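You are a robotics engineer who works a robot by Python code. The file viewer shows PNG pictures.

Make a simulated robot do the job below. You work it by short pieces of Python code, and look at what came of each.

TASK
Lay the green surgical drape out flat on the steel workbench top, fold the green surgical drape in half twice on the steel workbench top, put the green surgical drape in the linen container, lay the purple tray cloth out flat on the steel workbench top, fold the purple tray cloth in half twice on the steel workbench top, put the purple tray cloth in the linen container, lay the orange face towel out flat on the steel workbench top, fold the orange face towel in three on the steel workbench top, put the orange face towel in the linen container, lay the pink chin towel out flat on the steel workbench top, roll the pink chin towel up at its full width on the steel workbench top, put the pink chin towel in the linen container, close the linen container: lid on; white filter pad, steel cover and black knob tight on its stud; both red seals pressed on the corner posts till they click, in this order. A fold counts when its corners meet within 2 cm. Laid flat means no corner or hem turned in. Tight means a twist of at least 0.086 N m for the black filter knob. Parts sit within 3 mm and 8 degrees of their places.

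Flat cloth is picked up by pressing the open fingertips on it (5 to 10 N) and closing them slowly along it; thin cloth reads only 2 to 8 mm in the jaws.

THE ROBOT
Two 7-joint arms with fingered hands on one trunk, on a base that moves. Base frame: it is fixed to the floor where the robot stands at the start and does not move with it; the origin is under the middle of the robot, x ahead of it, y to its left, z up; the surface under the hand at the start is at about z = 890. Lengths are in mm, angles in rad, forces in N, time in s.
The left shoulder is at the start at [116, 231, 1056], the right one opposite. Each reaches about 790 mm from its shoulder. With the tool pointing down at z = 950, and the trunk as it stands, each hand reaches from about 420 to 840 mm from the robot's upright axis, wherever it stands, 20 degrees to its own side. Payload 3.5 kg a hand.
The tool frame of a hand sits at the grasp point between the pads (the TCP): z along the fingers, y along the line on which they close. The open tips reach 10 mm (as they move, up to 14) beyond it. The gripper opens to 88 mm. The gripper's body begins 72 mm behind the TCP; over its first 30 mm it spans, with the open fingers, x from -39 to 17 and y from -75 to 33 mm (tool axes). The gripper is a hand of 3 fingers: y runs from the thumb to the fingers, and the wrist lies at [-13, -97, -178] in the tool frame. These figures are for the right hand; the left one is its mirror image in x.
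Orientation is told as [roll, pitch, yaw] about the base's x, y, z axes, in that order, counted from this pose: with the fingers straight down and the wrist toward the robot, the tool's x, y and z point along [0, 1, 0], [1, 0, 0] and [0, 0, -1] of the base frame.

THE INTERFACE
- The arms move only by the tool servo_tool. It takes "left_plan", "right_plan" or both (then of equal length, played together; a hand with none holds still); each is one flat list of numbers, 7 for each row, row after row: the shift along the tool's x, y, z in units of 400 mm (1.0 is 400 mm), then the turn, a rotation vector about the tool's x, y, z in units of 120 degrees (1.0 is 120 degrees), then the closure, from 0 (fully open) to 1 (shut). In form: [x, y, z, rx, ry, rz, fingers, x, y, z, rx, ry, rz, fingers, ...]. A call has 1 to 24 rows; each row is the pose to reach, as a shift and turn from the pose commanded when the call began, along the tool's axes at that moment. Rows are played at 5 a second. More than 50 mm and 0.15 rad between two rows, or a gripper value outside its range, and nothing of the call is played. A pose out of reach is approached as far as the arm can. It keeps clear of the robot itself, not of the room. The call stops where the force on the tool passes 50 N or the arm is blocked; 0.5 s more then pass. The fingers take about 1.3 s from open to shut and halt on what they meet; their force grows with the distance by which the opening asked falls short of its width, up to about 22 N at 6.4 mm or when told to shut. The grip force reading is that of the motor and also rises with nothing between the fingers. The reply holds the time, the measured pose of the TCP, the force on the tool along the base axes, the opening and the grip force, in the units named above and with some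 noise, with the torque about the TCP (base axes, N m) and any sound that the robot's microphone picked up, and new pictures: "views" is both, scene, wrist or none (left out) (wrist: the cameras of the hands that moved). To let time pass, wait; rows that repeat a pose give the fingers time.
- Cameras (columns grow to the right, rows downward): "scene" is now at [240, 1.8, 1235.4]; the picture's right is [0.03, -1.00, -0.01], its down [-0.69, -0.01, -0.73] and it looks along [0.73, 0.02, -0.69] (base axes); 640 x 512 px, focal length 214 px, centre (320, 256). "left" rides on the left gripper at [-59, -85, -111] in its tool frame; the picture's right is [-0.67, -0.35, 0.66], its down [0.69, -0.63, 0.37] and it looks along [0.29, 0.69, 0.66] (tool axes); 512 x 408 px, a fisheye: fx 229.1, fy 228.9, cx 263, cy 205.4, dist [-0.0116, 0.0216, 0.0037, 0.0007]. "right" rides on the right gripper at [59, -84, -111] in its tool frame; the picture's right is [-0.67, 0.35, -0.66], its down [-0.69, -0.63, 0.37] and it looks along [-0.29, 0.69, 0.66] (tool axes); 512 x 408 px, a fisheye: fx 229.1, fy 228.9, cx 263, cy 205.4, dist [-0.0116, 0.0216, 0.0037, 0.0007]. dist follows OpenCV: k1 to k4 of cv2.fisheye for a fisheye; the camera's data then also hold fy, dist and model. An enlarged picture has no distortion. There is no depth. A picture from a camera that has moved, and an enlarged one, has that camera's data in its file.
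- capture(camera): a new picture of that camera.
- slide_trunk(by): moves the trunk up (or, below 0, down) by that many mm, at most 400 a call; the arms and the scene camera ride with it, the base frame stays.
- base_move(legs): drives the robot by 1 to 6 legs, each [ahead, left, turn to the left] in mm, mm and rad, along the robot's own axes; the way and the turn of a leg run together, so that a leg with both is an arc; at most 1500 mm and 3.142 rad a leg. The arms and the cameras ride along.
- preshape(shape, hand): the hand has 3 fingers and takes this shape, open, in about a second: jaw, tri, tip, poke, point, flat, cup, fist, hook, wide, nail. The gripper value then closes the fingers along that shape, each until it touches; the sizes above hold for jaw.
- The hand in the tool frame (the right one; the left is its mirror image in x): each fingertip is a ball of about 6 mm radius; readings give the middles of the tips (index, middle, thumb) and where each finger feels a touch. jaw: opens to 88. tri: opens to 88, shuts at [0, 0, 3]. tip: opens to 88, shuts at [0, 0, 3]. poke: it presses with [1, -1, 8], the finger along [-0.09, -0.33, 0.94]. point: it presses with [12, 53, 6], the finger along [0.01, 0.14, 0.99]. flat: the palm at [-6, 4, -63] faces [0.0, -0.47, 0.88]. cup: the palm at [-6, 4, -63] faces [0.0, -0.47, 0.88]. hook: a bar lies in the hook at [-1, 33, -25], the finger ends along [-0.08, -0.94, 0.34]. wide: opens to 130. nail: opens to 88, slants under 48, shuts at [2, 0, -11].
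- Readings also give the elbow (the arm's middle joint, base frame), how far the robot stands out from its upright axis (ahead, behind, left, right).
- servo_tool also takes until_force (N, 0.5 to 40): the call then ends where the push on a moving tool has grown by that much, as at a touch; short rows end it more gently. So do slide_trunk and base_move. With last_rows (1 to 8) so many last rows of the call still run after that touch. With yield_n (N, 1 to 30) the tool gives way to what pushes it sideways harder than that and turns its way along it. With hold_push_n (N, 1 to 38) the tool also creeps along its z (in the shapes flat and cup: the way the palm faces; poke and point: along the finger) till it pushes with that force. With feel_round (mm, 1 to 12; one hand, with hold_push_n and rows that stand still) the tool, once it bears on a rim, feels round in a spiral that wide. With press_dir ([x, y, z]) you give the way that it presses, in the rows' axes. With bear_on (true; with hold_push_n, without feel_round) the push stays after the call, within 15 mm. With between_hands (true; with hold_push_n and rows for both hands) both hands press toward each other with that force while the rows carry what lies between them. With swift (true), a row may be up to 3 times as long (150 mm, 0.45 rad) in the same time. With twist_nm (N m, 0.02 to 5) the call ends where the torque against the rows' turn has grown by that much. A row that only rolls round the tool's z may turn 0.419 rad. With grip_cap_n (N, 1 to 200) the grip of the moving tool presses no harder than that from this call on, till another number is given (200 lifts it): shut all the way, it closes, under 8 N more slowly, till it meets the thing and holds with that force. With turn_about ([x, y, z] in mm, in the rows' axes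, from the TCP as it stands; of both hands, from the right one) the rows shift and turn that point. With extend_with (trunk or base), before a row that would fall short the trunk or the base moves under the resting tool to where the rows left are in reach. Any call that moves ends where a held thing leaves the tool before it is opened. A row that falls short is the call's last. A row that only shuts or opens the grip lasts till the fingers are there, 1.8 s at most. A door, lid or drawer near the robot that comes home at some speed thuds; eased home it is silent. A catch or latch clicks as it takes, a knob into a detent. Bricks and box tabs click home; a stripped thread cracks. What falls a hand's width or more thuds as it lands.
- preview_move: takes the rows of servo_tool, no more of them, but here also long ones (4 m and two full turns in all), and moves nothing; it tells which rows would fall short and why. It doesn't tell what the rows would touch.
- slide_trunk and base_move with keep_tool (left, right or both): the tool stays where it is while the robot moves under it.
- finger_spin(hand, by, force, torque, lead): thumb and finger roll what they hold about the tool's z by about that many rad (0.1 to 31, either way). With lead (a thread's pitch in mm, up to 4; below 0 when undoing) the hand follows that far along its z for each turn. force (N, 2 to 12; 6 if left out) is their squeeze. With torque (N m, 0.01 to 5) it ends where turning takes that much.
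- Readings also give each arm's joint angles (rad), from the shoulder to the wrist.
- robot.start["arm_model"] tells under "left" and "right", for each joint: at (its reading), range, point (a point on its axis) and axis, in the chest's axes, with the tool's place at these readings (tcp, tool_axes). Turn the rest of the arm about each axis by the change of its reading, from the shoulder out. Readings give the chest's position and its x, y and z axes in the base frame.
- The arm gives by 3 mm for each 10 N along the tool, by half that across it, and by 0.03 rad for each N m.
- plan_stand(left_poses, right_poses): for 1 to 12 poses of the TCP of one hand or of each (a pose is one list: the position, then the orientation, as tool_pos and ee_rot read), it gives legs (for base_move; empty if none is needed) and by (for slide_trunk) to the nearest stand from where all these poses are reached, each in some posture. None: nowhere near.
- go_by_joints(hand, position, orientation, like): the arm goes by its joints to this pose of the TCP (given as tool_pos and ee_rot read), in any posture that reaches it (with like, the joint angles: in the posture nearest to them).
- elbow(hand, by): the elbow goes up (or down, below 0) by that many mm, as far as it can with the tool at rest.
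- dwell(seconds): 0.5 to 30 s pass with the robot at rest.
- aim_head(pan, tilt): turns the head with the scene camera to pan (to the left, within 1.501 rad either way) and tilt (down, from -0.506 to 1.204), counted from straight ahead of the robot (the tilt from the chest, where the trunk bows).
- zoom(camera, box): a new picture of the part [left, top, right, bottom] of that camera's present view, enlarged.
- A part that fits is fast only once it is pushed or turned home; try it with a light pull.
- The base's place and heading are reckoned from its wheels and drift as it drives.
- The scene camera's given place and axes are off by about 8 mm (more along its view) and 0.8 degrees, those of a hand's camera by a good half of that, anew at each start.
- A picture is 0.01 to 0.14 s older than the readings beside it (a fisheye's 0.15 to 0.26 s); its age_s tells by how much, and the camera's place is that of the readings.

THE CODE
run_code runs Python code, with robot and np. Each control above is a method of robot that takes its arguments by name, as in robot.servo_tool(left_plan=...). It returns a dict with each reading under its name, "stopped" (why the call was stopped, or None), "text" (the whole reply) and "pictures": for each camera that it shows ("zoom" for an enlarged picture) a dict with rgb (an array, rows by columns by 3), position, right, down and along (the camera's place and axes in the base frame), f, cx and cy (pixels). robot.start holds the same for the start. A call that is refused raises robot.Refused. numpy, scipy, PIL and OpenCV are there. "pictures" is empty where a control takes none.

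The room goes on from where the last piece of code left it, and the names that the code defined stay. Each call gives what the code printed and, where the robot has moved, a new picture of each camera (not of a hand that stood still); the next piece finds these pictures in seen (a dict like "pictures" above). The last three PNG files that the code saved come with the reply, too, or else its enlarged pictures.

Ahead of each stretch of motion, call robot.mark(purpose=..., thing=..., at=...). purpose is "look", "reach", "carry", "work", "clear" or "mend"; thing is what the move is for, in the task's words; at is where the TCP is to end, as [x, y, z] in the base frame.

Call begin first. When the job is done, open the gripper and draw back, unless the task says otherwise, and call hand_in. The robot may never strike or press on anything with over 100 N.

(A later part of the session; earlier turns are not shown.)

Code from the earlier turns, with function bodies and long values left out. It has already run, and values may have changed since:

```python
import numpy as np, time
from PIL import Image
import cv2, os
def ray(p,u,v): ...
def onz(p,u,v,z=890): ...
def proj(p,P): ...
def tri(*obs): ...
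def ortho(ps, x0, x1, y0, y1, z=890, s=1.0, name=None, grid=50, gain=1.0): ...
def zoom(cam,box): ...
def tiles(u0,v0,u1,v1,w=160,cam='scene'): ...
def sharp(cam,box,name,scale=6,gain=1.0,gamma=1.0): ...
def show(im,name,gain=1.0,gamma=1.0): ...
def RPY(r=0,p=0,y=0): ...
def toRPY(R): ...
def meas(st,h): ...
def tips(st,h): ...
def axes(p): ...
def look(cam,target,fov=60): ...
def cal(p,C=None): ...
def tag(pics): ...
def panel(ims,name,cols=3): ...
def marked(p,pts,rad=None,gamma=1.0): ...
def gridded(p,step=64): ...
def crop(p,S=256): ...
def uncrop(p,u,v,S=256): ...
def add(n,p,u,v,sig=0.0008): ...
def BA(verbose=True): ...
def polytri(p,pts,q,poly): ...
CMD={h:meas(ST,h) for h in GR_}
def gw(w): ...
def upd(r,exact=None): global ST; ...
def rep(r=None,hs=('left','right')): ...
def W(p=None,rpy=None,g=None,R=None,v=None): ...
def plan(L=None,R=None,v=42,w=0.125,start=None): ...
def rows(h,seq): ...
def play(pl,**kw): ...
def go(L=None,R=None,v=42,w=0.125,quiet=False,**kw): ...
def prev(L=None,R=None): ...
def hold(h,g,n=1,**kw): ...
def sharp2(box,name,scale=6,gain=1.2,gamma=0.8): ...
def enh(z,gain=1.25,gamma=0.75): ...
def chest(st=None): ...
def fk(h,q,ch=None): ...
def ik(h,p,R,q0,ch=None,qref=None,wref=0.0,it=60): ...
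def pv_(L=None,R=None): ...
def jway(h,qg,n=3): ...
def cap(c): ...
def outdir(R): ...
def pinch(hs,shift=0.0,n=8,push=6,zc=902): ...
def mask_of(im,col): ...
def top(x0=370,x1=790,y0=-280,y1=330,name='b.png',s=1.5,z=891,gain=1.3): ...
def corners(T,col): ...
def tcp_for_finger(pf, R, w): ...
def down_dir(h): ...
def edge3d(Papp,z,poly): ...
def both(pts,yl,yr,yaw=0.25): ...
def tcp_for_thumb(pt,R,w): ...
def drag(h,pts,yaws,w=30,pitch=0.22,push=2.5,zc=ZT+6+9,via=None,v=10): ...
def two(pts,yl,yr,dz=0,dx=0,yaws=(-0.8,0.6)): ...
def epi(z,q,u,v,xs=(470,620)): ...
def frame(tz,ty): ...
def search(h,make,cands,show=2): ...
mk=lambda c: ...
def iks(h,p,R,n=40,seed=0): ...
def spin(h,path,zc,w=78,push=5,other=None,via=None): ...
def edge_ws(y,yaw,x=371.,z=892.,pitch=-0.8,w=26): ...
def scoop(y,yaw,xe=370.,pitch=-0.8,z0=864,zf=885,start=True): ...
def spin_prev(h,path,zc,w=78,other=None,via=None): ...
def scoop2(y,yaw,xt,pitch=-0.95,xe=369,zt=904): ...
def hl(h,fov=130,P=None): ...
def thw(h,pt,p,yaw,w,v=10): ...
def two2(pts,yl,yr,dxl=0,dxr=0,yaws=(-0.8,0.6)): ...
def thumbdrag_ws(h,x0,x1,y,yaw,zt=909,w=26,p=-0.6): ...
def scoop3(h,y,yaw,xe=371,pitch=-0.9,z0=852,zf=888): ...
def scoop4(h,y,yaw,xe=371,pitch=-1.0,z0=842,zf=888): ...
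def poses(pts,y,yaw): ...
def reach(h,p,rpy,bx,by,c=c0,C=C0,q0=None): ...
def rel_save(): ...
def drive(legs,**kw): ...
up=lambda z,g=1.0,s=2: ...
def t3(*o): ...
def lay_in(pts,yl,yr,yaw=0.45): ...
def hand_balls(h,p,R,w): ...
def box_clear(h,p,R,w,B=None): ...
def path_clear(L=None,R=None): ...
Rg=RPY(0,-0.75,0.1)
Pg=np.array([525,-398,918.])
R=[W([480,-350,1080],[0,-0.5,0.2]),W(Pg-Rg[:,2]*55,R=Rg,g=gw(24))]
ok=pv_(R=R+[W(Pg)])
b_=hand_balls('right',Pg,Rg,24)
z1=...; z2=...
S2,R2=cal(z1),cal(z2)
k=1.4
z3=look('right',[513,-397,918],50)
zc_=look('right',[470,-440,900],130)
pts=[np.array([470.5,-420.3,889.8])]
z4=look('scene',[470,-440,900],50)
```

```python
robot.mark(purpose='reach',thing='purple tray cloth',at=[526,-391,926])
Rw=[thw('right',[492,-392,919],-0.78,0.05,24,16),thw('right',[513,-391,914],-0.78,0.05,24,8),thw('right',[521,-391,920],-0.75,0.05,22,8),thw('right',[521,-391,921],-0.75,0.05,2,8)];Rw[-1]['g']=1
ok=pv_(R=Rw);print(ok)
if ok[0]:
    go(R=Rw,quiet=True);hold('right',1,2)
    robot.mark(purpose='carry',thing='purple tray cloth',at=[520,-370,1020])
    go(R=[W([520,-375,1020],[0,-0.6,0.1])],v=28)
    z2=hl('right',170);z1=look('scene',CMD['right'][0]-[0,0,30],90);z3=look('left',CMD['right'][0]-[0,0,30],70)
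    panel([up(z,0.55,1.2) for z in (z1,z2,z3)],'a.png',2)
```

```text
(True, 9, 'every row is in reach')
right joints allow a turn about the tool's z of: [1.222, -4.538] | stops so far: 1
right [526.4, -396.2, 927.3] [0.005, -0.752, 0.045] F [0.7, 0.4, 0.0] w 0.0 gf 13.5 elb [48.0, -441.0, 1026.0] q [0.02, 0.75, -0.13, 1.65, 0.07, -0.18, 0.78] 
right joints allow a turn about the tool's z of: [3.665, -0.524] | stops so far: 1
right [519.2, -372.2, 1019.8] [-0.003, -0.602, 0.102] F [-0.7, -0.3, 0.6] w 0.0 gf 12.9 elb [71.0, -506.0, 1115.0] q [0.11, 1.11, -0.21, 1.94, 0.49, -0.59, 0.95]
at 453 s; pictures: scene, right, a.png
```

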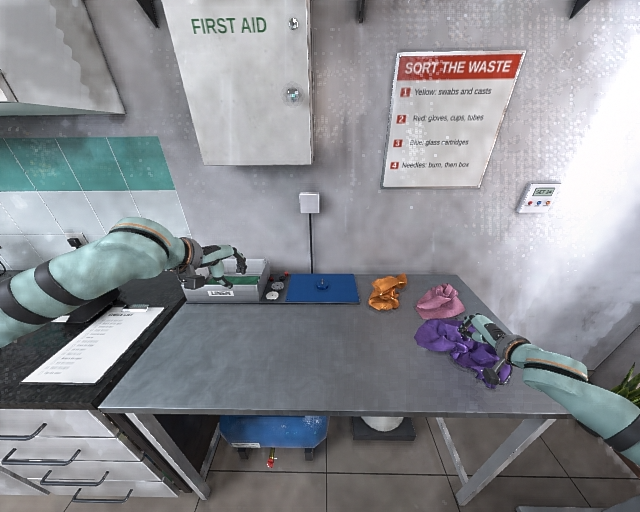

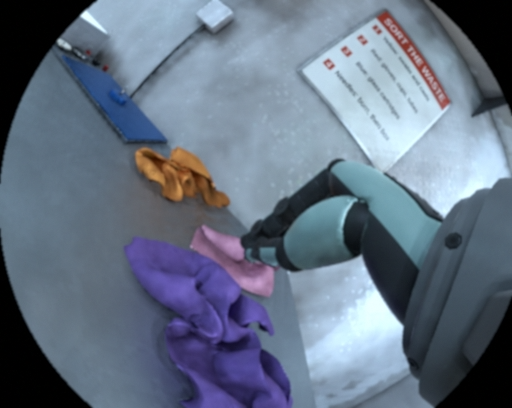

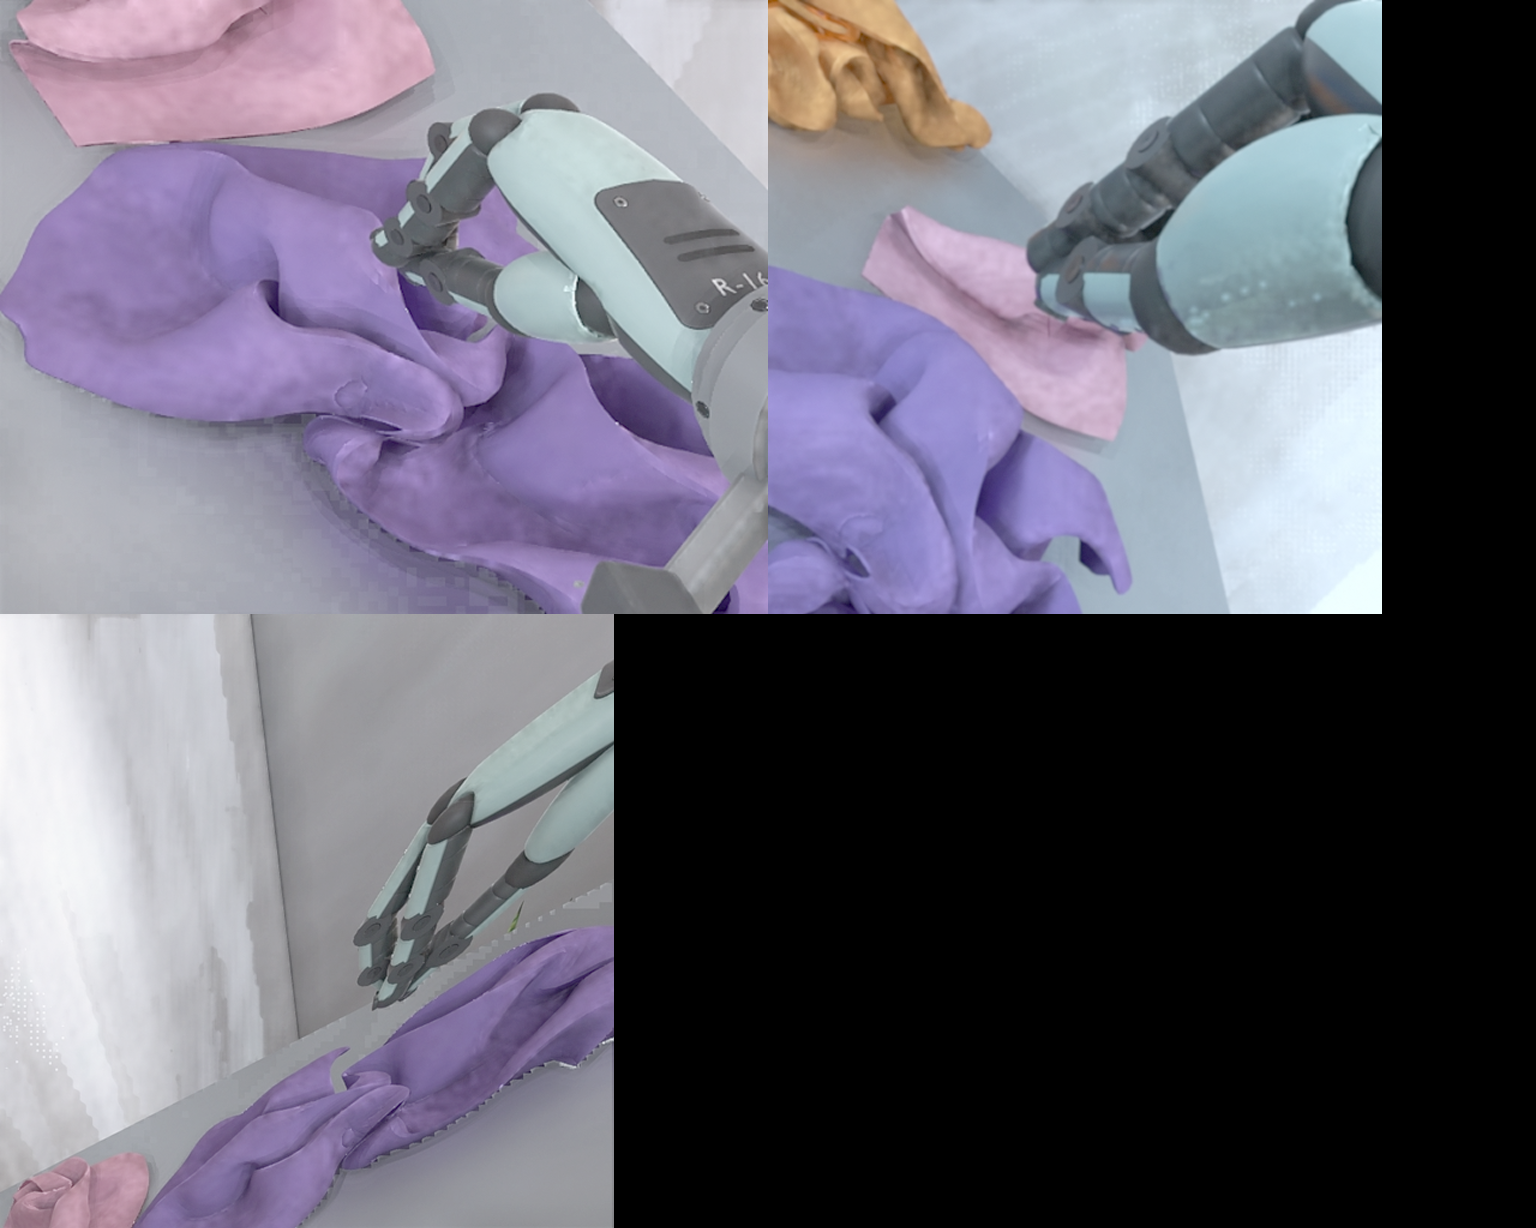

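```python
zb1=look('right',[556,-480,935],70);zb2=look('left',[556,-480,935],24)
B0=np.array([553.8,-483.5,939.6])
panel([cv2.resize(marked(z,[B0],gamma=0.55),None,fx=1.5,fy=1.5,interpolation=cv2.INTER_CUBIC) for z in (zb1,zb2)],'a.png',2)
z4=look('scene',[470,-440,900],60);z5=look('right',[475,-440,900],130);panel([up(z,0.55,1.3) for z in (z4,z5)],'b.png',2)
```

```text
at 456 s; pictures: a.png, b.png
```

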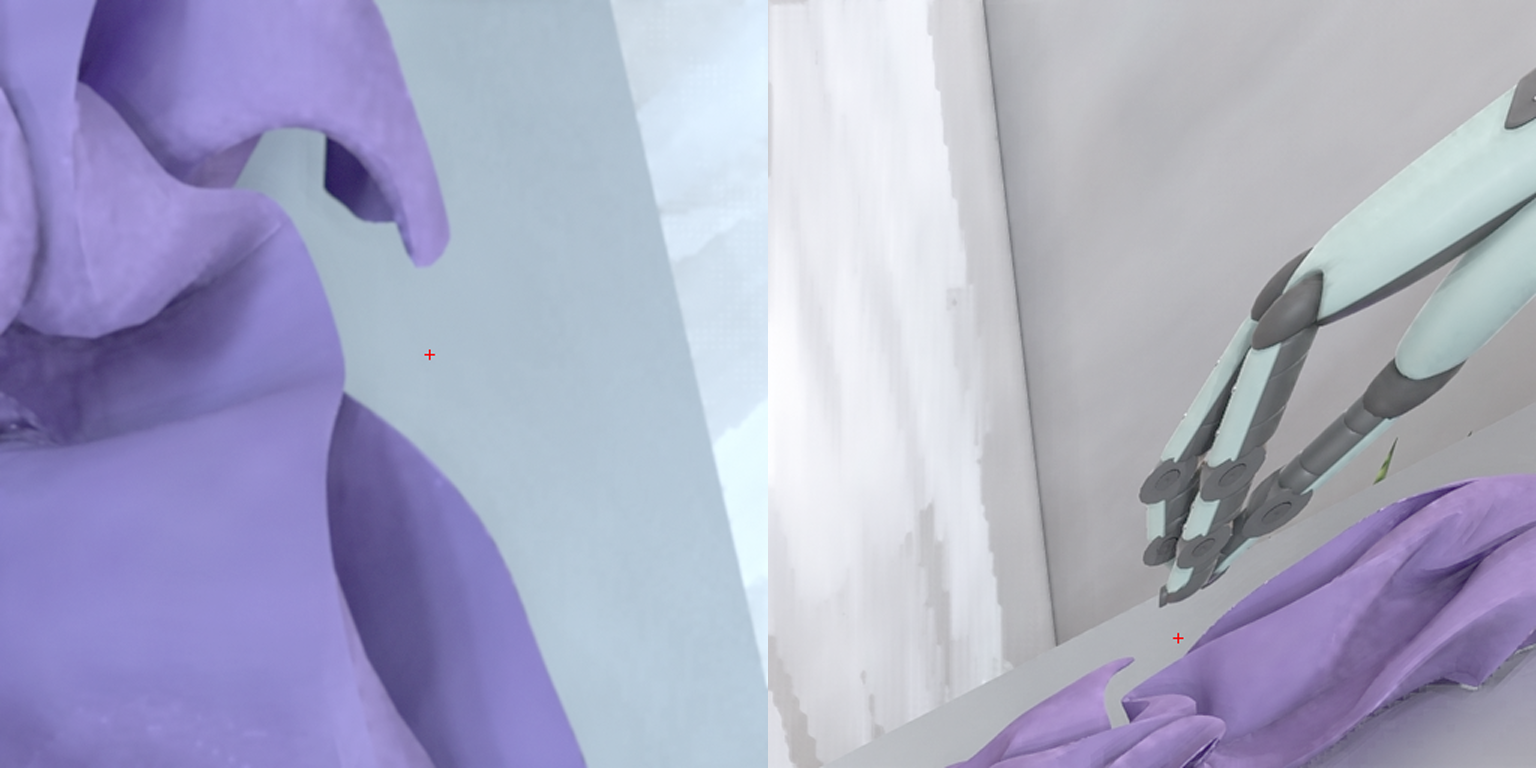

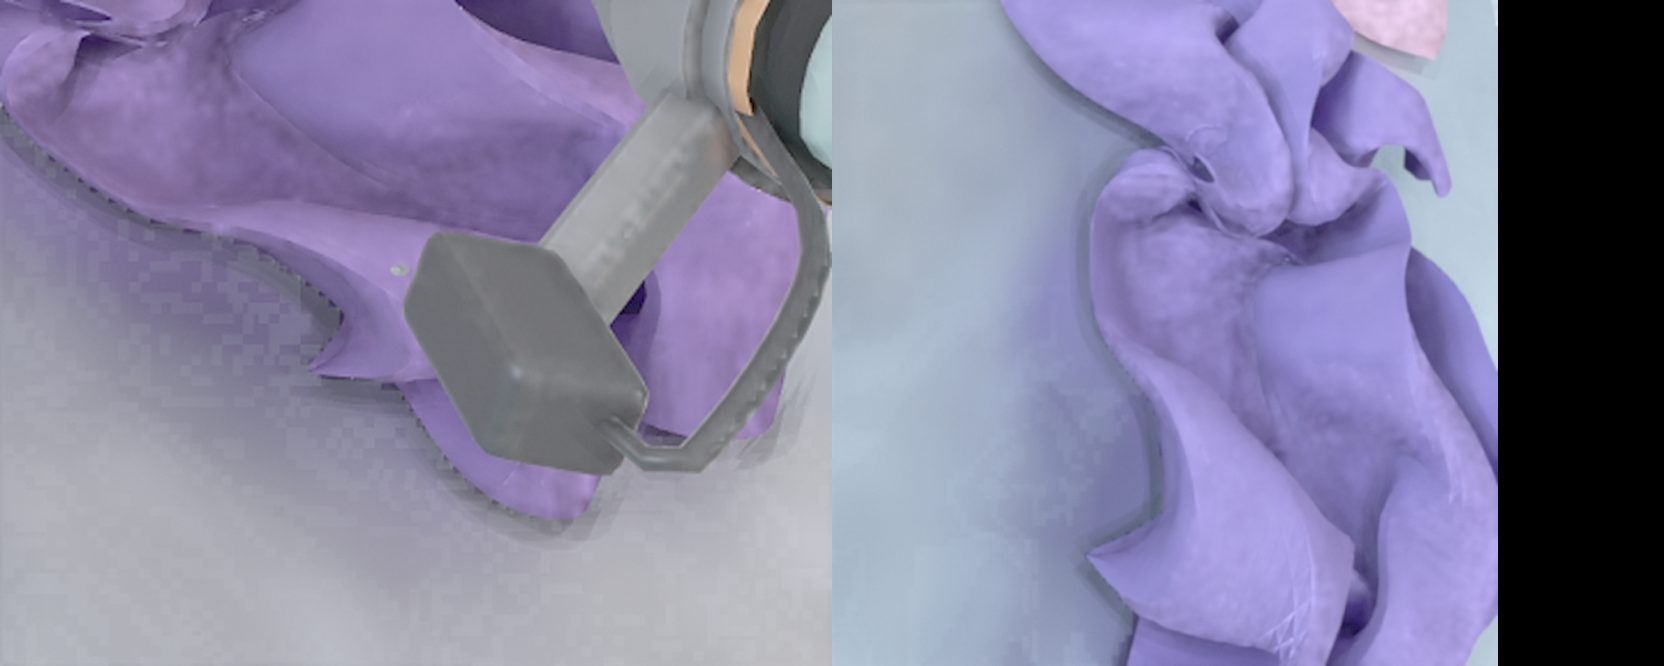

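```python
S4,R5=cal(z4),cal(z5);k=1.3
def tt(a,b): return tri((S4,a[0]/k,a[1]/k),(R5,(b[0]-832)/k,b[1]/k))
print('tip',tt((310,372),(1088,555)));print('bay',tt((343,315),(1162,500)));print('low',tt((400,382),(1137,617)))
print([onz(R5,(u-832)/k,v/k,891).round() for u,v in [(1140,530),(1163,500),(1165,440),(1140,380),(1137,620),(1128,660)]])
T2=top(400,560,-520,-360,name='b.png',s=4)
```

```text
tip (array([ 469.2, -420.1,  891.5]), [0.9, 0.9])
bay (array([ 477.6, -428.9,  898.8]), [1.6, 1.6])
low (array([ 461.6, -430.1,  900.3]), [0.6, 0.6])
[array([ 478., -430.,  891.]), array([ 484., -434.,  891.]), array([ 493., -430.,  891.]), array([ 501., -418.,  891.]), array([ 466., -436.,  891.]), array([ 461., -436.,  891.])]
at 459 s; pictures: b.png
```

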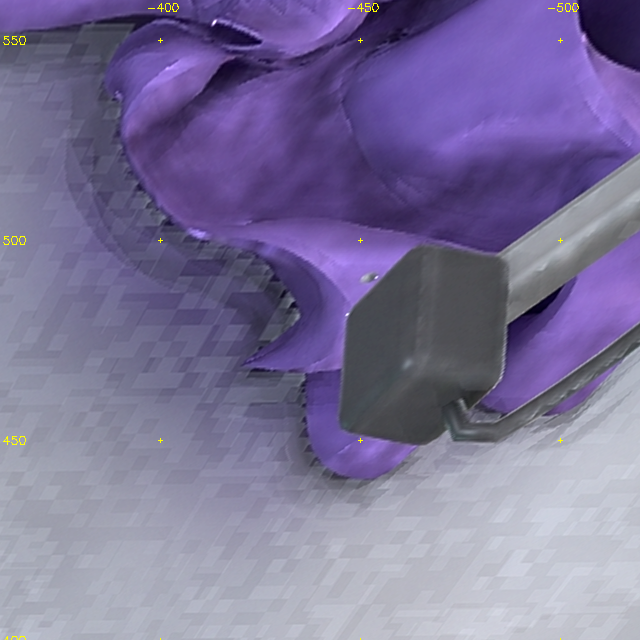

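```python
robot.mark(purpose='mend',thing='purple tray cloth',at=[469,-435,900])
Rw=[W([475,-425,960],[0,-0.15,0.0],g=gw(36)),W([469,-435,922],[0,-0.05,0.0]),W([469,-435,900.5],v=10)]
ok=pv_(R=Rw);print(ok)
if ok[0]:
    go(R=Rw)
    z2=hl('right',110);z3=look('left',CMD['right'][0],40)
    panel([up(z,0.55,1.3) for z in (z2,z3)],'a.png',2)
```

```text
(True, 8, 'every row is in reach')
right joints allow a turn about the tool's z of: [2.793, -0.175] | stops so far: 1
right [467.6, -434.6, 901.8] [-0.002, -0.047, 0.002] F [-0.7, -1.0, 1.2] w 34.2 gf 0.0 elb [97.0, -519.0, 1162.0] q [0.27, 1.28, -0.55, 1.71, 1.06, -0.79, 0.8] {'right_touch': [None, None, [2.8, -27.9, 10.1]]}
at 461 s; pictures: scene, right, a.png
```

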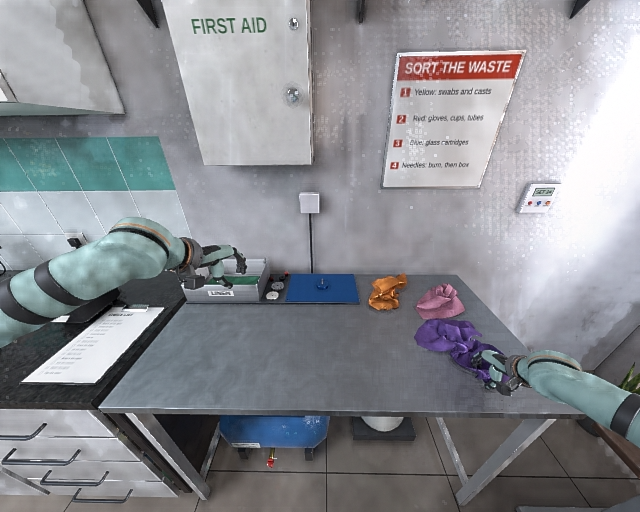

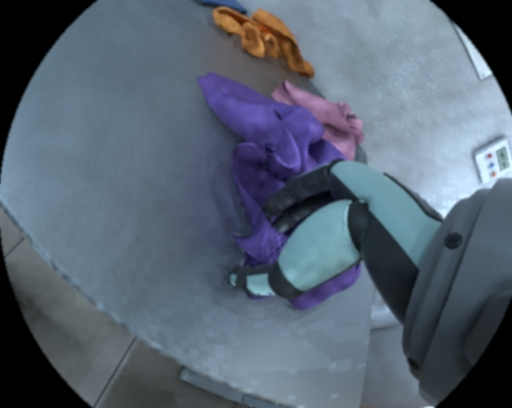

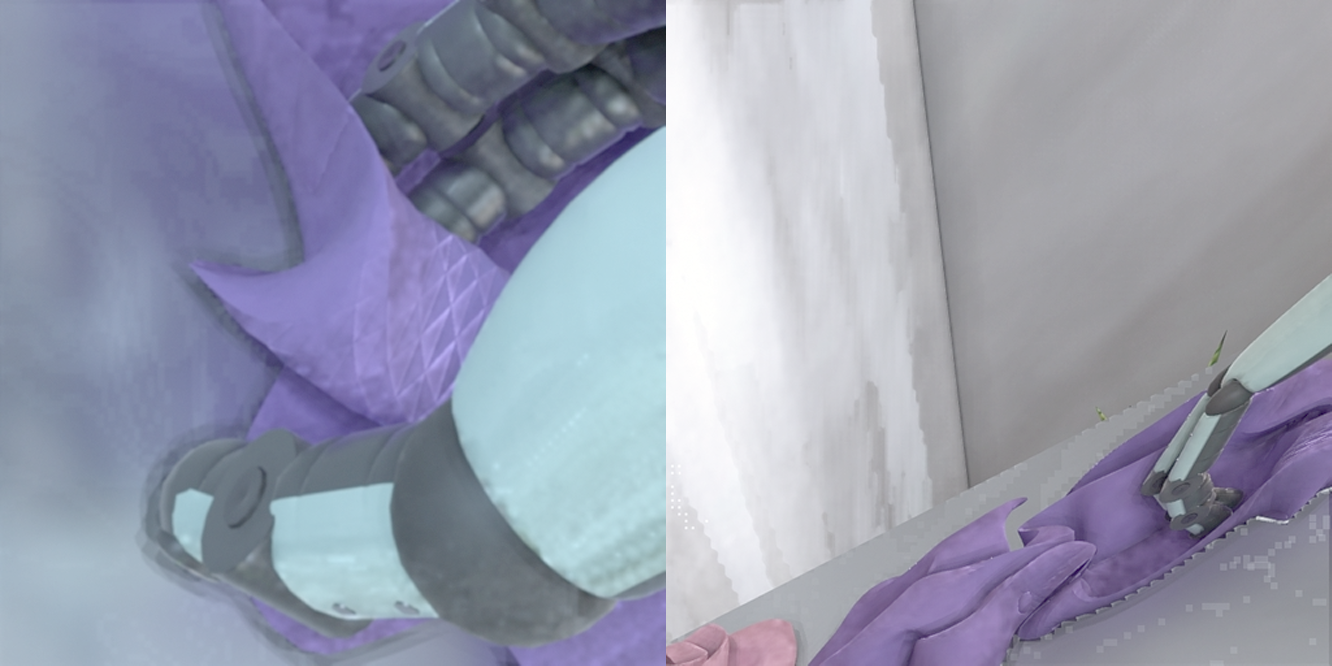

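```python
hold('right',1,4);hold('right',1,2)
robot.mark(purpose='carry',thing='purple tray cloth',at=[480,-330,1080])
go(R=[W([468,-425,960],[0,-0.1,0.0]),W([480,-350,1080],[0,-0.4,0.1])],v=30)
z2=hl('right',200);z1=look('scene',CMD['right'][0]-[0,0,80],130);z3=look('left',CMD['right'][0]-[0,0,50],110)
panel([up(z,0.55,1.2) for z in (z1,z2,z3)],'a.png',2)
```

```text
right joints allow a turn about the tool's z of: [2.793, -0.175] | stops so far: 1
right [467.9, -434.7, 901.4] [-0.002, -0.049, 0.002] F [0.2, -0.3, 0.5] w 12.3 gf 13.1 elb [97.0, -519.0, 1162.0] q [0.27, 1.28, -0.55, 1.71, 1.06, -0.79, 0.8] 
right joints allow a turn about the tool's z of: [2.793, -0.175] | stops so far: 1
right [467.8, -434.6, 901.8] [-0.002, -0.049, 0.002] F [0.1, 0.0, 1.9] w 7.1 gf 13.0 elb [97.0, -519.0, 1162.0] q [0.27, 1.28, -0.55, 1.71, 1.06, -0.79, 0.8] 
right joints allow a turn about the tool's z of: [1.222, -0.349] | stops so far: 1
right [479.8, -349.3, 1081.4] [-0.007, -0.4, 0.103] F [-0.3, 0.4, -1.5] w 6.5 gf 13.4 elb [83.0, -533.0, 1216.0] q [0.22, 1.44, -0.25, 2.17, 0.89, -0.9, 1.16]
at 466 s; pictures: scene, right, a.png
```

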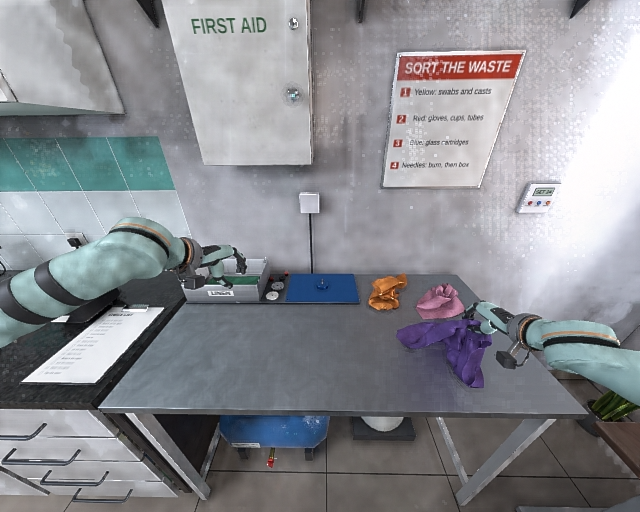

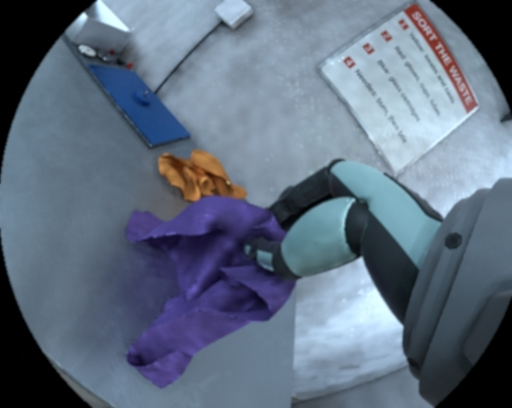

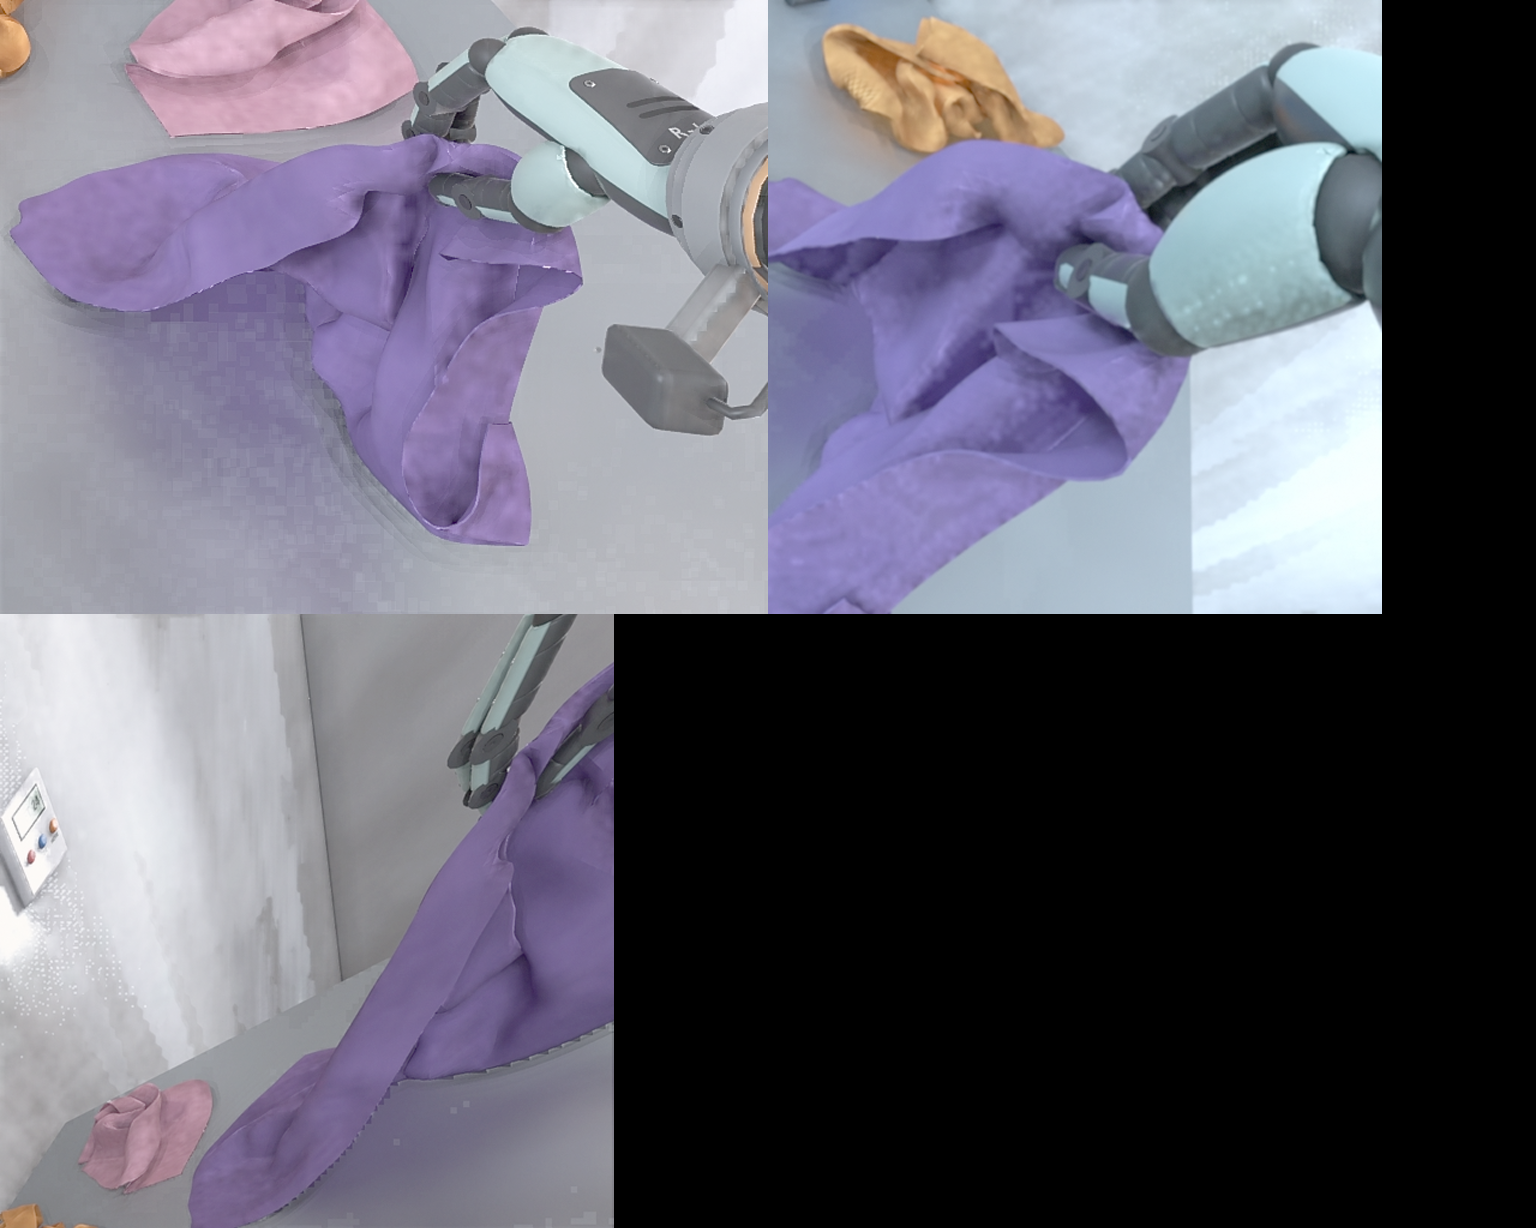

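```python
robot.mark(purpose='carry',thing='purple tray cloth',at=[510,-110,1400])
R=[W([495,-260,1230],[0,-0.65,0.3]),W([510,-110,1400],[0,-0.85,0.5])]
L=[W([470,250,1150],[0,-0.5,-0.6])]
ok=pv_(L,R);print(ok)
if ok[0]:
    go(L,R,v=38)
    upd(robot.dwell(seconds=2))
    z1=sharp2([230,90,500,420],'a.png',scale=3)
    z3=look('left',[510,-110,1200],260);z2=look('right',[510,-110,1250],260)
    panel([up(z,0.55,1.4) for z in (z3,z2)],'b.png',2)
```

```text
(True, 11, 'every row is in reach')
left joints allow a turn about the tool's z of: [0.0, -1.571] | right joints allow a turn about the tool's z of: [1.222, -4.887] | stops so far: 1
left [470.0, 250.0, 1150.1] [-0.002, -0.504, -0.6] F [0.1, 0.7, 1.0] w 29.1 gf 0.0 elb [107.0, 536.0, 1242.0] q [0.47, 1.49, -0.35, 2.17, 1.42, -0.6, 0.48] 
right [508.6, -107.4, 1398.0] [-0.002, -0.845, 0.505] F [0.0, -0.2, -0.4] w 6.3 gf 12.9 elb [265.0, -438.0, 1285.0] q [1.31, 1.08, -0.48, 2.07, 1.2, -1.23, 1.17]
at 472 s; pictures: scene, right, left, a.png, b.png
```

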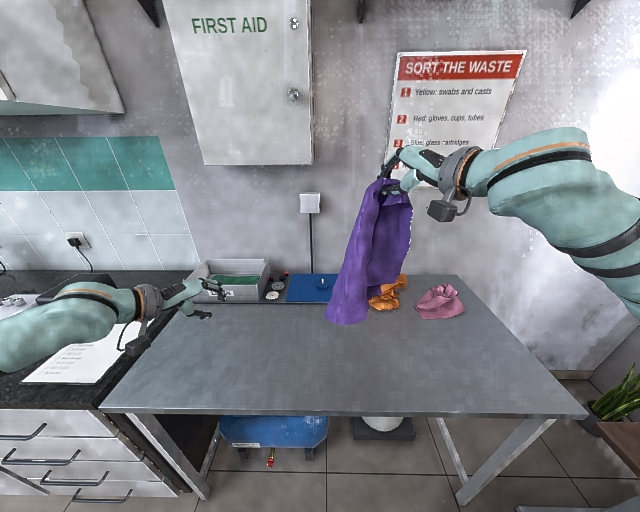

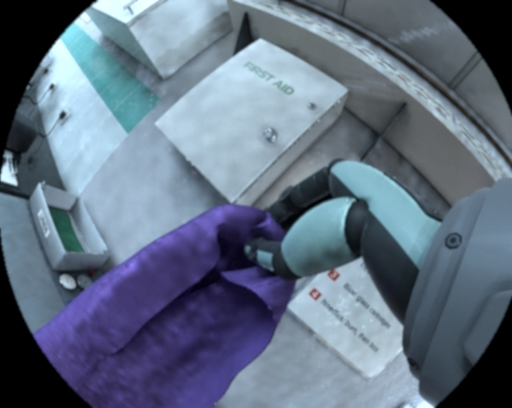

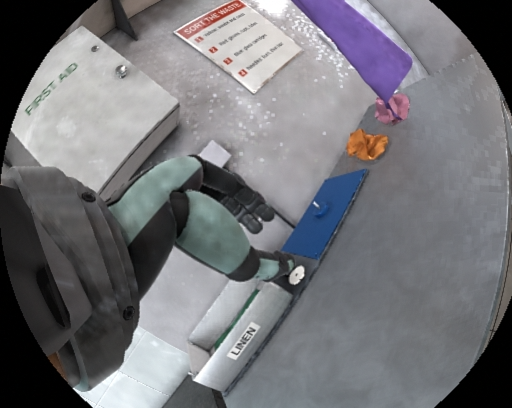

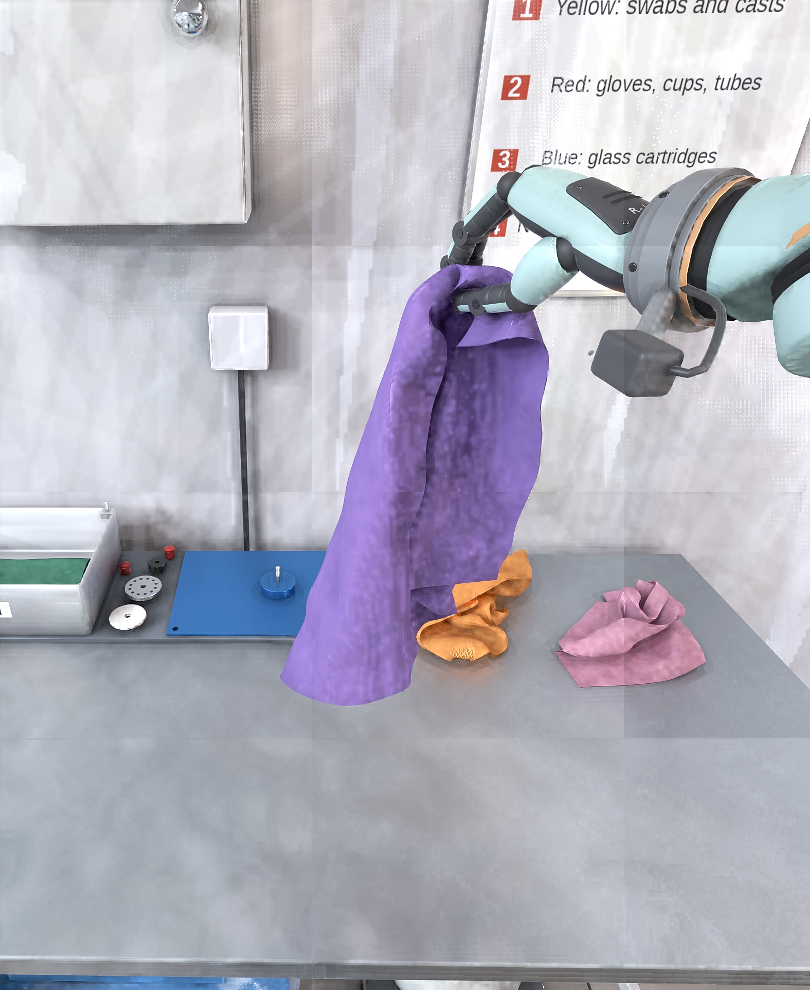

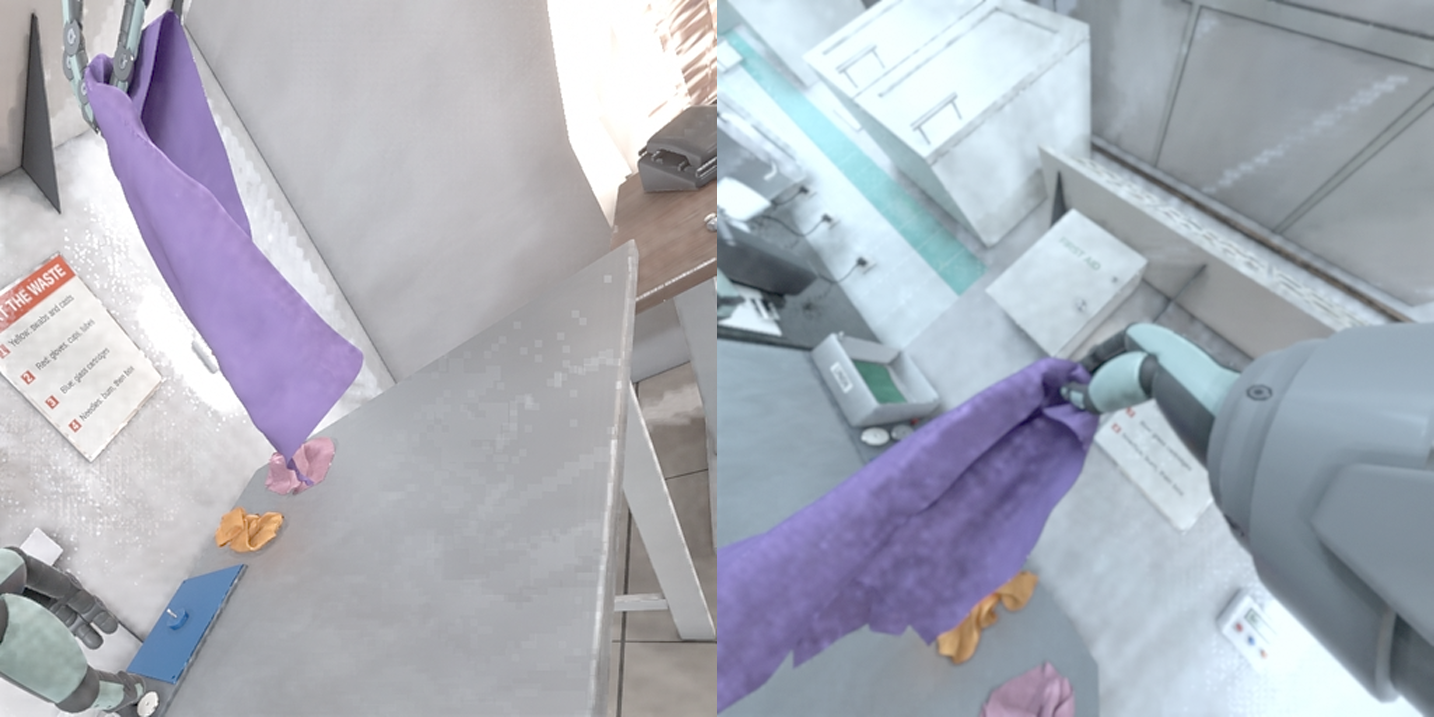

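```python
z1=look('scene',[520,-80,1110],110);z3=look('left',[530,-70,1090],110);z2=look('right',[520,-100,1120],120)
panel([up(z,0.5,1.4) for z in (z1,z3,z2)],'a.png',2)
```

```text
at 472 s; pictures: a.png
```

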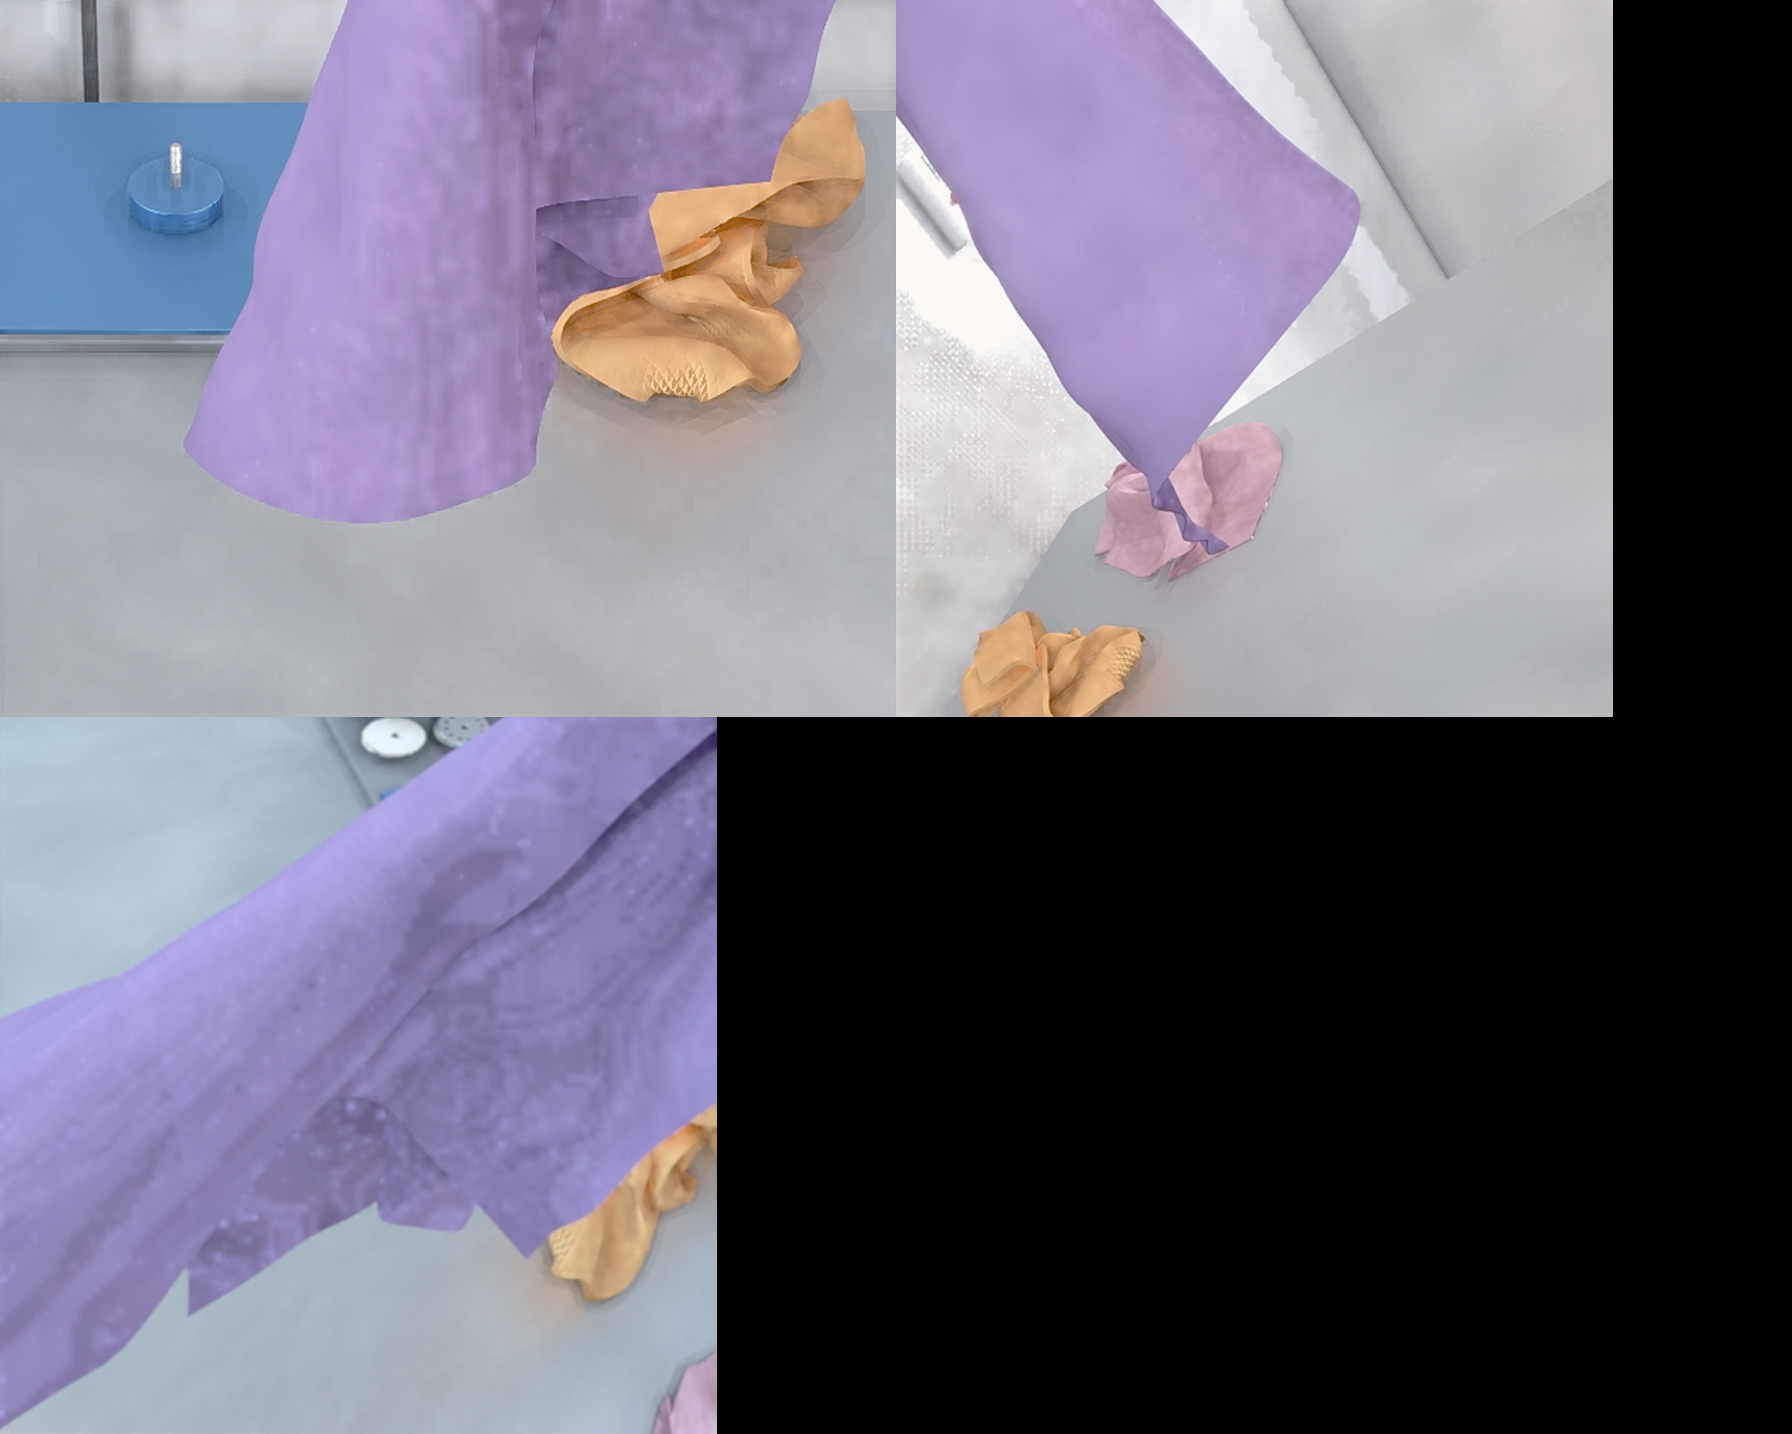

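```python
S,Lc,Rc=cal(z1),cal(z3),cal(z2);k=1.4
def tk(*o):
    P,e=tri(*[(c,u/k,v/k) for c,u,v in o]);return P.round(1),e
print('K1',*tk((Rc,188,597),(Lc,332,547)))
print('K2',*tk((Rc,527,541),(S,772,183)))
print('K3',*tk((S,535,465),(Lc,464,205)))
print('flare',*tk((S,185,445),(Lc,258,500)))
z5=look('right',[470,-60,1200],200);z6=look('scene',[490,-80,1200],130);z7=look('left',[490,-80,1200],130)
panel([up(z,0.5,1.4) for z in (z6,z7,z5)],'a.png',2)
```

```text
K1 [ 547.3  -96.8 1023.3] [0.8, 0.8]
K2 [ 520.4 -166.3 1179.1] [1.1, 1.1]
K3 [ 460.2  -95.  1119.5] [5.3, 5.3]
flare [ 495.6    3.3 1099.9] [1.1, 1.1]
at 472 s; pictures: a.png
```

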